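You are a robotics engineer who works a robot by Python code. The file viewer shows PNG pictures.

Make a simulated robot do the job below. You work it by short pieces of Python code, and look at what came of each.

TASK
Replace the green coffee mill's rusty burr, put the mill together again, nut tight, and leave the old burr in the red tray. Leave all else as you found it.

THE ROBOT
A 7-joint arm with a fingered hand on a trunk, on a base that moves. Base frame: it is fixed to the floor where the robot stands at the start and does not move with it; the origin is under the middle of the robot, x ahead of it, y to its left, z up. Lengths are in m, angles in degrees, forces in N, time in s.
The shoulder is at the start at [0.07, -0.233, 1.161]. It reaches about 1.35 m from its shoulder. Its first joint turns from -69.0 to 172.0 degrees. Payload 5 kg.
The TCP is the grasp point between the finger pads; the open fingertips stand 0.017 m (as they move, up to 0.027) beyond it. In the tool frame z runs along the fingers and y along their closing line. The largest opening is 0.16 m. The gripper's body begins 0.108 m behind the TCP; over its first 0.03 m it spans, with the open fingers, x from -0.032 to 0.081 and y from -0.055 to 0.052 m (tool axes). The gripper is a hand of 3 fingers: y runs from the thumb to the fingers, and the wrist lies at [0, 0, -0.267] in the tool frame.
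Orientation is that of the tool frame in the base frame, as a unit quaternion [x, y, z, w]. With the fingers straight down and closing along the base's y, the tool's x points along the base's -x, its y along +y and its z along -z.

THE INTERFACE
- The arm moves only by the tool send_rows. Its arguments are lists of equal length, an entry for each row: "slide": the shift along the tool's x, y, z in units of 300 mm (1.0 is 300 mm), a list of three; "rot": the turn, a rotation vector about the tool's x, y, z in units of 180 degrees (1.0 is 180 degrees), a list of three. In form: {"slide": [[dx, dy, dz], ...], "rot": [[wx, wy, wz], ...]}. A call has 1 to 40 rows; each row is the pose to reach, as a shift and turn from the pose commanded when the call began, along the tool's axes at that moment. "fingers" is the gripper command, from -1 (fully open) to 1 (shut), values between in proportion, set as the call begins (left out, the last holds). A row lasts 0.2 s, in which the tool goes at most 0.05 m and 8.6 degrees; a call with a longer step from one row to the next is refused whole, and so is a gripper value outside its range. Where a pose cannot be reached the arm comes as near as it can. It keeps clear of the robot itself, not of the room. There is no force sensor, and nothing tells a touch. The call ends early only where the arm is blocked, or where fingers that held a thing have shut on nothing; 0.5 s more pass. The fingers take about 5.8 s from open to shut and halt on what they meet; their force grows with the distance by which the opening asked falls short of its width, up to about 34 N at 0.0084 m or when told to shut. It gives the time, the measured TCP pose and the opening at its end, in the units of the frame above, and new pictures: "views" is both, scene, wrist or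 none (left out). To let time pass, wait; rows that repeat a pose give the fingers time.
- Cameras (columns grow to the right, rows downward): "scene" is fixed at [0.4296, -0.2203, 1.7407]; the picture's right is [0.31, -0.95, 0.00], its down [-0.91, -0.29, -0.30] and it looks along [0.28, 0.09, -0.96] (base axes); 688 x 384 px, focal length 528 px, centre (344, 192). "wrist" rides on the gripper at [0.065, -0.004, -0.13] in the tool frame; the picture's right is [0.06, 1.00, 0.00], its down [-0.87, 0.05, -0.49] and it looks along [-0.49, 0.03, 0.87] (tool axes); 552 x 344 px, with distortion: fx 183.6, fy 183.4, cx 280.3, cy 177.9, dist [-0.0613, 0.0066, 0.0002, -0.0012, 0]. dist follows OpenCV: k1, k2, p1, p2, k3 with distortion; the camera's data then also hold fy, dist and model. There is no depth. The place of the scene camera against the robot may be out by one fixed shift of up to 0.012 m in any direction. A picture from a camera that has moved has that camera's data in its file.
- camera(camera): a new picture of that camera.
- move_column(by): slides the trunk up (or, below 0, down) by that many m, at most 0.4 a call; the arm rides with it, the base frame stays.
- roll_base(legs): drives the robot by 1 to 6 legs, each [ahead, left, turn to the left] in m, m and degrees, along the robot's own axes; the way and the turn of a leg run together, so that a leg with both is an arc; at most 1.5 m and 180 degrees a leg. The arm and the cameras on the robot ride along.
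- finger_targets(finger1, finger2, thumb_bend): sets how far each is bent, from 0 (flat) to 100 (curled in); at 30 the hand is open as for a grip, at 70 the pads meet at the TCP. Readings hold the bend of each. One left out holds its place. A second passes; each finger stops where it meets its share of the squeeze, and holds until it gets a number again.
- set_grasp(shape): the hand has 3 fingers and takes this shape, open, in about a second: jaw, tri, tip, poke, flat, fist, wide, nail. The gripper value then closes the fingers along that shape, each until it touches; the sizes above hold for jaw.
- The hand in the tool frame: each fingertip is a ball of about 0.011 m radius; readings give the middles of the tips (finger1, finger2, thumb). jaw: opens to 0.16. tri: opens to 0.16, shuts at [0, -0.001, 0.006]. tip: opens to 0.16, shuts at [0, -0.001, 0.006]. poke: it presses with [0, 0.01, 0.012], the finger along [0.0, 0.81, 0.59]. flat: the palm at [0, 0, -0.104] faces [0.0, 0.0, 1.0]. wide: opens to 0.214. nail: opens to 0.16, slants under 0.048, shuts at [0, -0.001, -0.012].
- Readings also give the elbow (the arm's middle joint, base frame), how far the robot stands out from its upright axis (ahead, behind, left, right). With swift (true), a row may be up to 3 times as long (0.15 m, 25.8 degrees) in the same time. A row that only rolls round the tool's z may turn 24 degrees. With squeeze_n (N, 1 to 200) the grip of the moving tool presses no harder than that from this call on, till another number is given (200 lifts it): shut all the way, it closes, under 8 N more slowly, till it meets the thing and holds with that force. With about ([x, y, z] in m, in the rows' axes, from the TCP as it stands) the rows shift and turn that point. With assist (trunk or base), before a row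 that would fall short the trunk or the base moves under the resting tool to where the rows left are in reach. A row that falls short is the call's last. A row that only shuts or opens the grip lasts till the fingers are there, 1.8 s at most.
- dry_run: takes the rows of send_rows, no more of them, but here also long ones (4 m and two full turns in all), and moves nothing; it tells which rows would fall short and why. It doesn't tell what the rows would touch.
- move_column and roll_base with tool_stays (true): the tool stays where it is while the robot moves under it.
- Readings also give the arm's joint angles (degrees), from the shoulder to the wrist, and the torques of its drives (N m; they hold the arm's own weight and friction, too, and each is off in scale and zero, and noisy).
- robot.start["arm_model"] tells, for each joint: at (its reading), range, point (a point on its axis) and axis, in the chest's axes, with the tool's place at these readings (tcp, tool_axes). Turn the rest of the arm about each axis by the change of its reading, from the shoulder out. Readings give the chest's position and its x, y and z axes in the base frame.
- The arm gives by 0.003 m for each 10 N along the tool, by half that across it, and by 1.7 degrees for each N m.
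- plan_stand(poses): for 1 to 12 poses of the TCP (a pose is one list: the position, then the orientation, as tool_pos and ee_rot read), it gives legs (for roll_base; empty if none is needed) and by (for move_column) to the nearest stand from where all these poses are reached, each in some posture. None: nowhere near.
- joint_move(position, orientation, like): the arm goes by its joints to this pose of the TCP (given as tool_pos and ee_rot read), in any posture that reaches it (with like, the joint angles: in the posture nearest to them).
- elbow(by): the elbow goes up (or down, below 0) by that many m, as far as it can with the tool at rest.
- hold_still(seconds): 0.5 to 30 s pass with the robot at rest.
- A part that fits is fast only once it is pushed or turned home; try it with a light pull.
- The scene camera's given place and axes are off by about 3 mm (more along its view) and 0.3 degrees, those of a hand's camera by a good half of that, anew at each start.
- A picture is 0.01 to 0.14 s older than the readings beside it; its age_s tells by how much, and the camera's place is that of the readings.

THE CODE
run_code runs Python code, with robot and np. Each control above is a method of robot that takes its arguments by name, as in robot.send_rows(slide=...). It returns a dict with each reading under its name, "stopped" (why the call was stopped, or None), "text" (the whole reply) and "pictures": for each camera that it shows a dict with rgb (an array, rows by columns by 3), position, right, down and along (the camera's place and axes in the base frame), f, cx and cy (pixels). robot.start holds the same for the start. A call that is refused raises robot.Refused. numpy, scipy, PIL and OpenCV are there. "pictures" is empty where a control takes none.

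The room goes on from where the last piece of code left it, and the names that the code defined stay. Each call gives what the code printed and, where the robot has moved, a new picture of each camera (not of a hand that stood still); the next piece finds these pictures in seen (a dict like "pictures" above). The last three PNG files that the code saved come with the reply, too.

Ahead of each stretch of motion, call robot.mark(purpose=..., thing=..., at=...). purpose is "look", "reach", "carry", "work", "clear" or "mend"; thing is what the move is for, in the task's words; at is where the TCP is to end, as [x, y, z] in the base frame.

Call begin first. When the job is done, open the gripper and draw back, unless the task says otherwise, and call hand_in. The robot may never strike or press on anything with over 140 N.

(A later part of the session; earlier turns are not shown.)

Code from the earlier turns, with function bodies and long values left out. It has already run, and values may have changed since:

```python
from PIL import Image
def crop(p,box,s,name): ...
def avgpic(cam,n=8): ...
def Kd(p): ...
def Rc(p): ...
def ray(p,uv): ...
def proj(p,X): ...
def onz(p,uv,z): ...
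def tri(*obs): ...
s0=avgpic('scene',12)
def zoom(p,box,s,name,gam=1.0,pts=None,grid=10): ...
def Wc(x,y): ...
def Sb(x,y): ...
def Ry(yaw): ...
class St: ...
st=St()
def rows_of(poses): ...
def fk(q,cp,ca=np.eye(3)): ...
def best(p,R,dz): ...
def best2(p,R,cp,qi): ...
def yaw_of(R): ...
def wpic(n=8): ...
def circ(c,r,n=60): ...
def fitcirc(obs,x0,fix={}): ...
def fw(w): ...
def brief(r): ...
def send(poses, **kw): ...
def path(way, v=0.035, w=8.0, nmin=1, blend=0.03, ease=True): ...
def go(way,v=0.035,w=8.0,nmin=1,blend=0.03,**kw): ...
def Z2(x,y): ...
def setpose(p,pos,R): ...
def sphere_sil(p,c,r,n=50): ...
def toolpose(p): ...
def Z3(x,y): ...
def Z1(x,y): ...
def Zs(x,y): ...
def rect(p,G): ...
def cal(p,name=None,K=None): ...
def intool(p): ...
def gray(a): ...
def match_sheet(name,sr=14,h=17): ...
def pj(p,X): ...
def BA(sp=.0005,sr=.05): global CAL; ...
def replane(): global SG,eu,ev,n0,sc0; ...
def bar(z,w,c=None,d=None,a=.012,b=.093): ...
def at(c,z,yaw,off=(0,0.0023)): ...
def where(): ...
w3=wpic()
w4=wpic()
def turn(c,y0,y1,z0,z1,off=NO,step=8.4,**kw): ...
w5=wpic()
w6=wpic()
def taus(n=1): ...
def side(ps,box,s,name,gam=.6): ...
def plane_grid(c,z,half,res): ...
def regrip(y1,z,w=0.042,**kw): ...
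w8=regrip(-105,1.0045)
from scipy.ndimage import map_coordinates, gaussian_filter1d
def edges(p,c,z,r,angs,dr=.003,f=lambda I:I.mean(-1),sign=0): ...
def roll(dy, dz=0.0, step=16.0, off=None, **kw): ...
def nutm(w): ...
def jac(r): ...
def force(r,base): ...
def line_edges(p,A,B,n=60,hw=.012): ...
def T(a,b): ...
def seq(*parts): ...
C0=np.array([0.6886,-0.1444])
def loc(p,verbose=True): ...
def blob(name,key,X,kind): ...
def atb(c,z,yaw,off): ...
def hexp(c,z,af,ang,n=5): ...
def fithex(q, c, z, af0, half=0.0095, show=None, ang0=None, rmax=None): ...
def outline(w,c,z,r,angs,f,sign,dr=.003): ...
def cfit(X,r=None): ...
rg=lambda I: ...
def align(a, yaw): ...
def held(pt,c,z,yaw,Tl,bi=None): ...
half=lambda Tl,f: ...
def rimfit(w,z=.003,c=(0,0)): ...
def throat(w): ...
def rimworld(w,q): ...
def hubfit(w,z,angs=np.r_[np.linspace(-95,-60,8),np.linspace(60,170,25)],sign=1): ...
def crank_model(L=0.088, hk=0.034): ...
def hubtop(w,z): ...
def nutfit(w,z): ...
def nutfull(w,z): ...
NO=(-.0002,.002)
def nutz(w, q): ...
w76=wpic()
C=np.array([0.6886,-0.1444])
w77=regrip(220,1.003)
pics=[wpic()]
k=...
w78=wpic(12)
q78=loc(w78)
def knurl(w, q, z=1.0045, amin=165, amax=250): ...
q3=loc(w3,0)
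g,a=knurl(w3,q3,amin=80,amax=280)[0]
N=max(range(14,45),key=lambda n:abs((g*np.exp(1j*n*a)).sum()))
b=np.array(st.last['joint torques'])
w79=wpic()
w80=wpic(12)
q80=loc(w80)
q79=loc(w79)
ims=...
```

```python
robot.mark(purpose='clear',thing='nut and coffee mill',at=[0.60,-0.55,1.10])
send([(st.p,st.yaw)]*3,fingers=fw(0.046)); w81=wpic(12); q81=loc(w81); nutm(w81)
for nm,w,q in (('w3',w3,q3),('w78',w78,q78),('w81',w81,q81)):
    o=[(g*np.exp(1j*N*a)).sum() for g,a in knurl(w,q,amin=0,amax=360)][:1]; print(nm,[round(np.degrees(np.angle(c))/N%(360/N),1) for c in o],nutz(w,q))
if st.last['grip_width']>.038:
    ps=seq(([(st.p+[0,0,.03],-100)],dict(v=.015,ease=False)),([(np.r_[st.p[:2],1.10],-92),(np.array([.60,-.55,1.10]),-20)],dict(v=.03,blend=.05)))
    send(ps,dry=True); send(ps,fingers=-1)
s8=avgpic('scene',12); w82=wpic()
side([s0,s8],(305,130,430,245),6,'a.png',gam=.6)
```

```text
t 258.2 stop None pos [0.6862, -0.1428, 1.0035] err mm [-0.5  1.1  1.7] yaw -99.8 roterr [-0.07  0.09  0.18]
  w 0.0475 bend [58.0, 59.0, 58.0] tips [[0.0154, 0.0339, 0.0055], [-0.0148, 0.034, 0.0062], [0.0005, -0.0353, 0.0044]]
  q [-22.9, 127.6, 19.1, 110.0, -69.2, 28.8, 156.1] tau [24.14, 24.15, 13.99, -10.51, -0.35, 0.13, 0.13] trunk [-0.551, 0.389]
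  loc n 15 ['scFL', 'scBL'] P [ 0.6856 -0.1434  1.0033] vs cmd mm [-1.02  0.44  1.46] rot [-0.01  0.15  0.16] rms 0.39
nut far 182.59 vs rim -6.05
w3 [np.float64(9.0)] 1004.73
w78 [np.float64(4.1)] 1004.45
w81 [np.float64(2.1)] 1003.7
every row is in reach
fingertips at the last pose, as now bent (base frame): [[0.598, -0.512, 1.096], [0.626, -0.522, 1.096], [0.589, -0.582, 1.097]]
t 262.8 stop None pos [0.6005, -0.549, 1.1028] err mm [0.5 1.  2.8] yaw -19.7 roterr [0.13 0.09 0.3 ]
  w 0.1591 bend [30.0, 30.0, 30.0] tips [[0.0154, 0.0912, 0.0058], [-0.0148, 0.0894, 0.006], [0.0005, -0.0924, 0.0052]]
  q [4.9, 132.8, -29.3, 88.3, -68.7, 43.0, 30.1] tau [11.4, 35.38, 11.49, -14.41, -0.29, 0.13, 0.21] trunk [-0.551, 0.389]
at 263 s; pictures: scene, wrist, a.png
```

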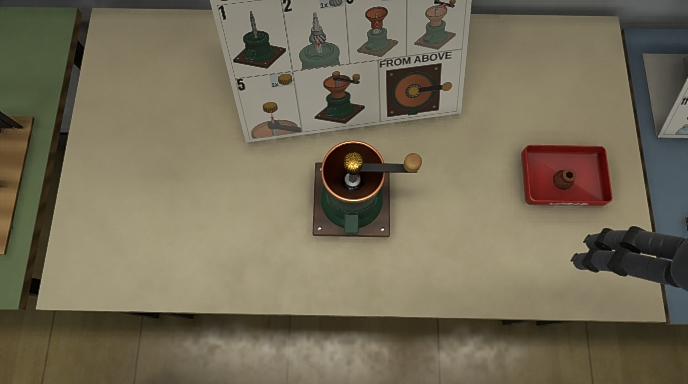

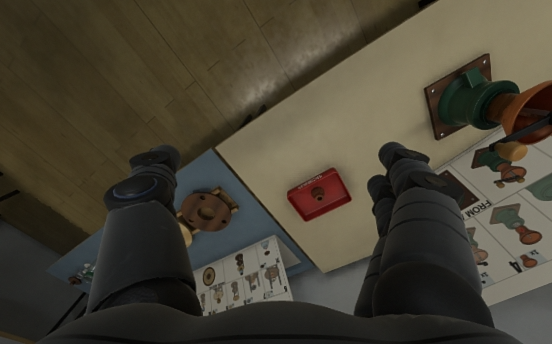

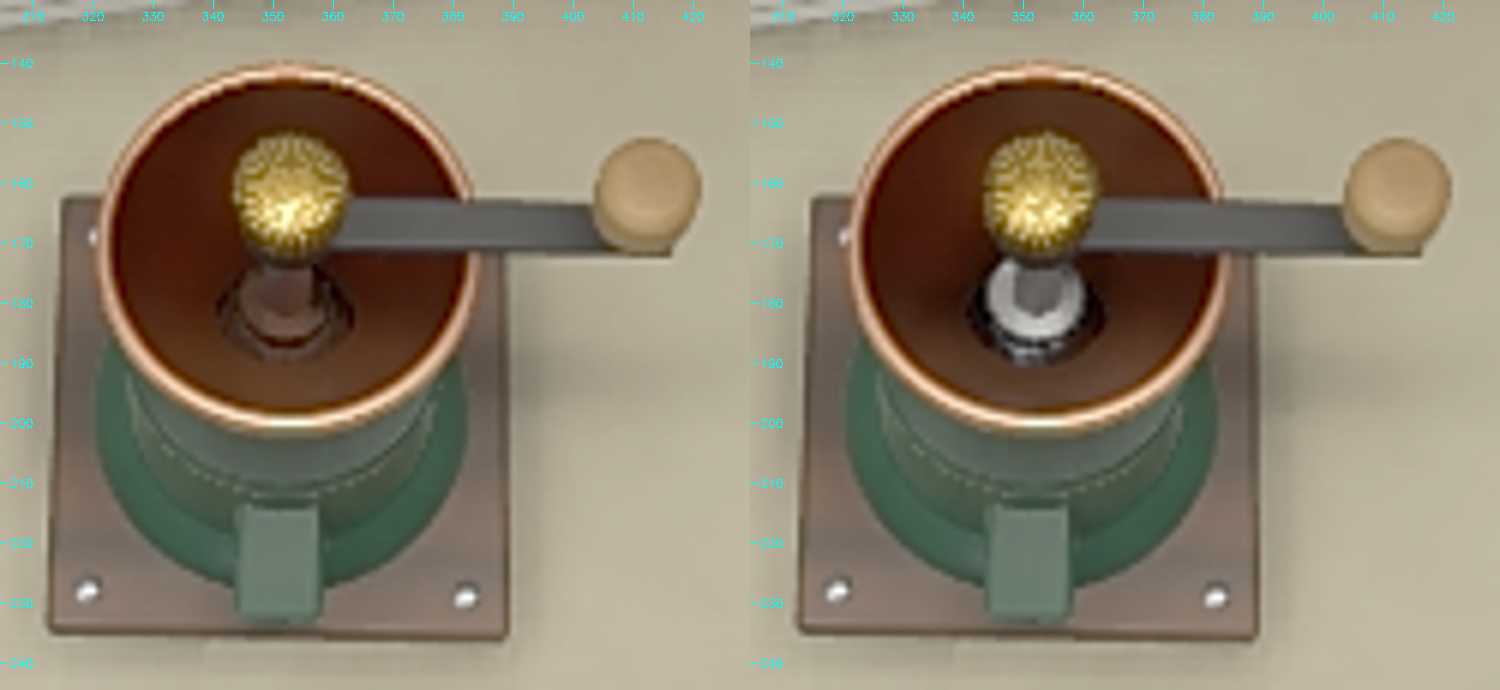

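Request:
hand_in()

```text
Handed in.
```

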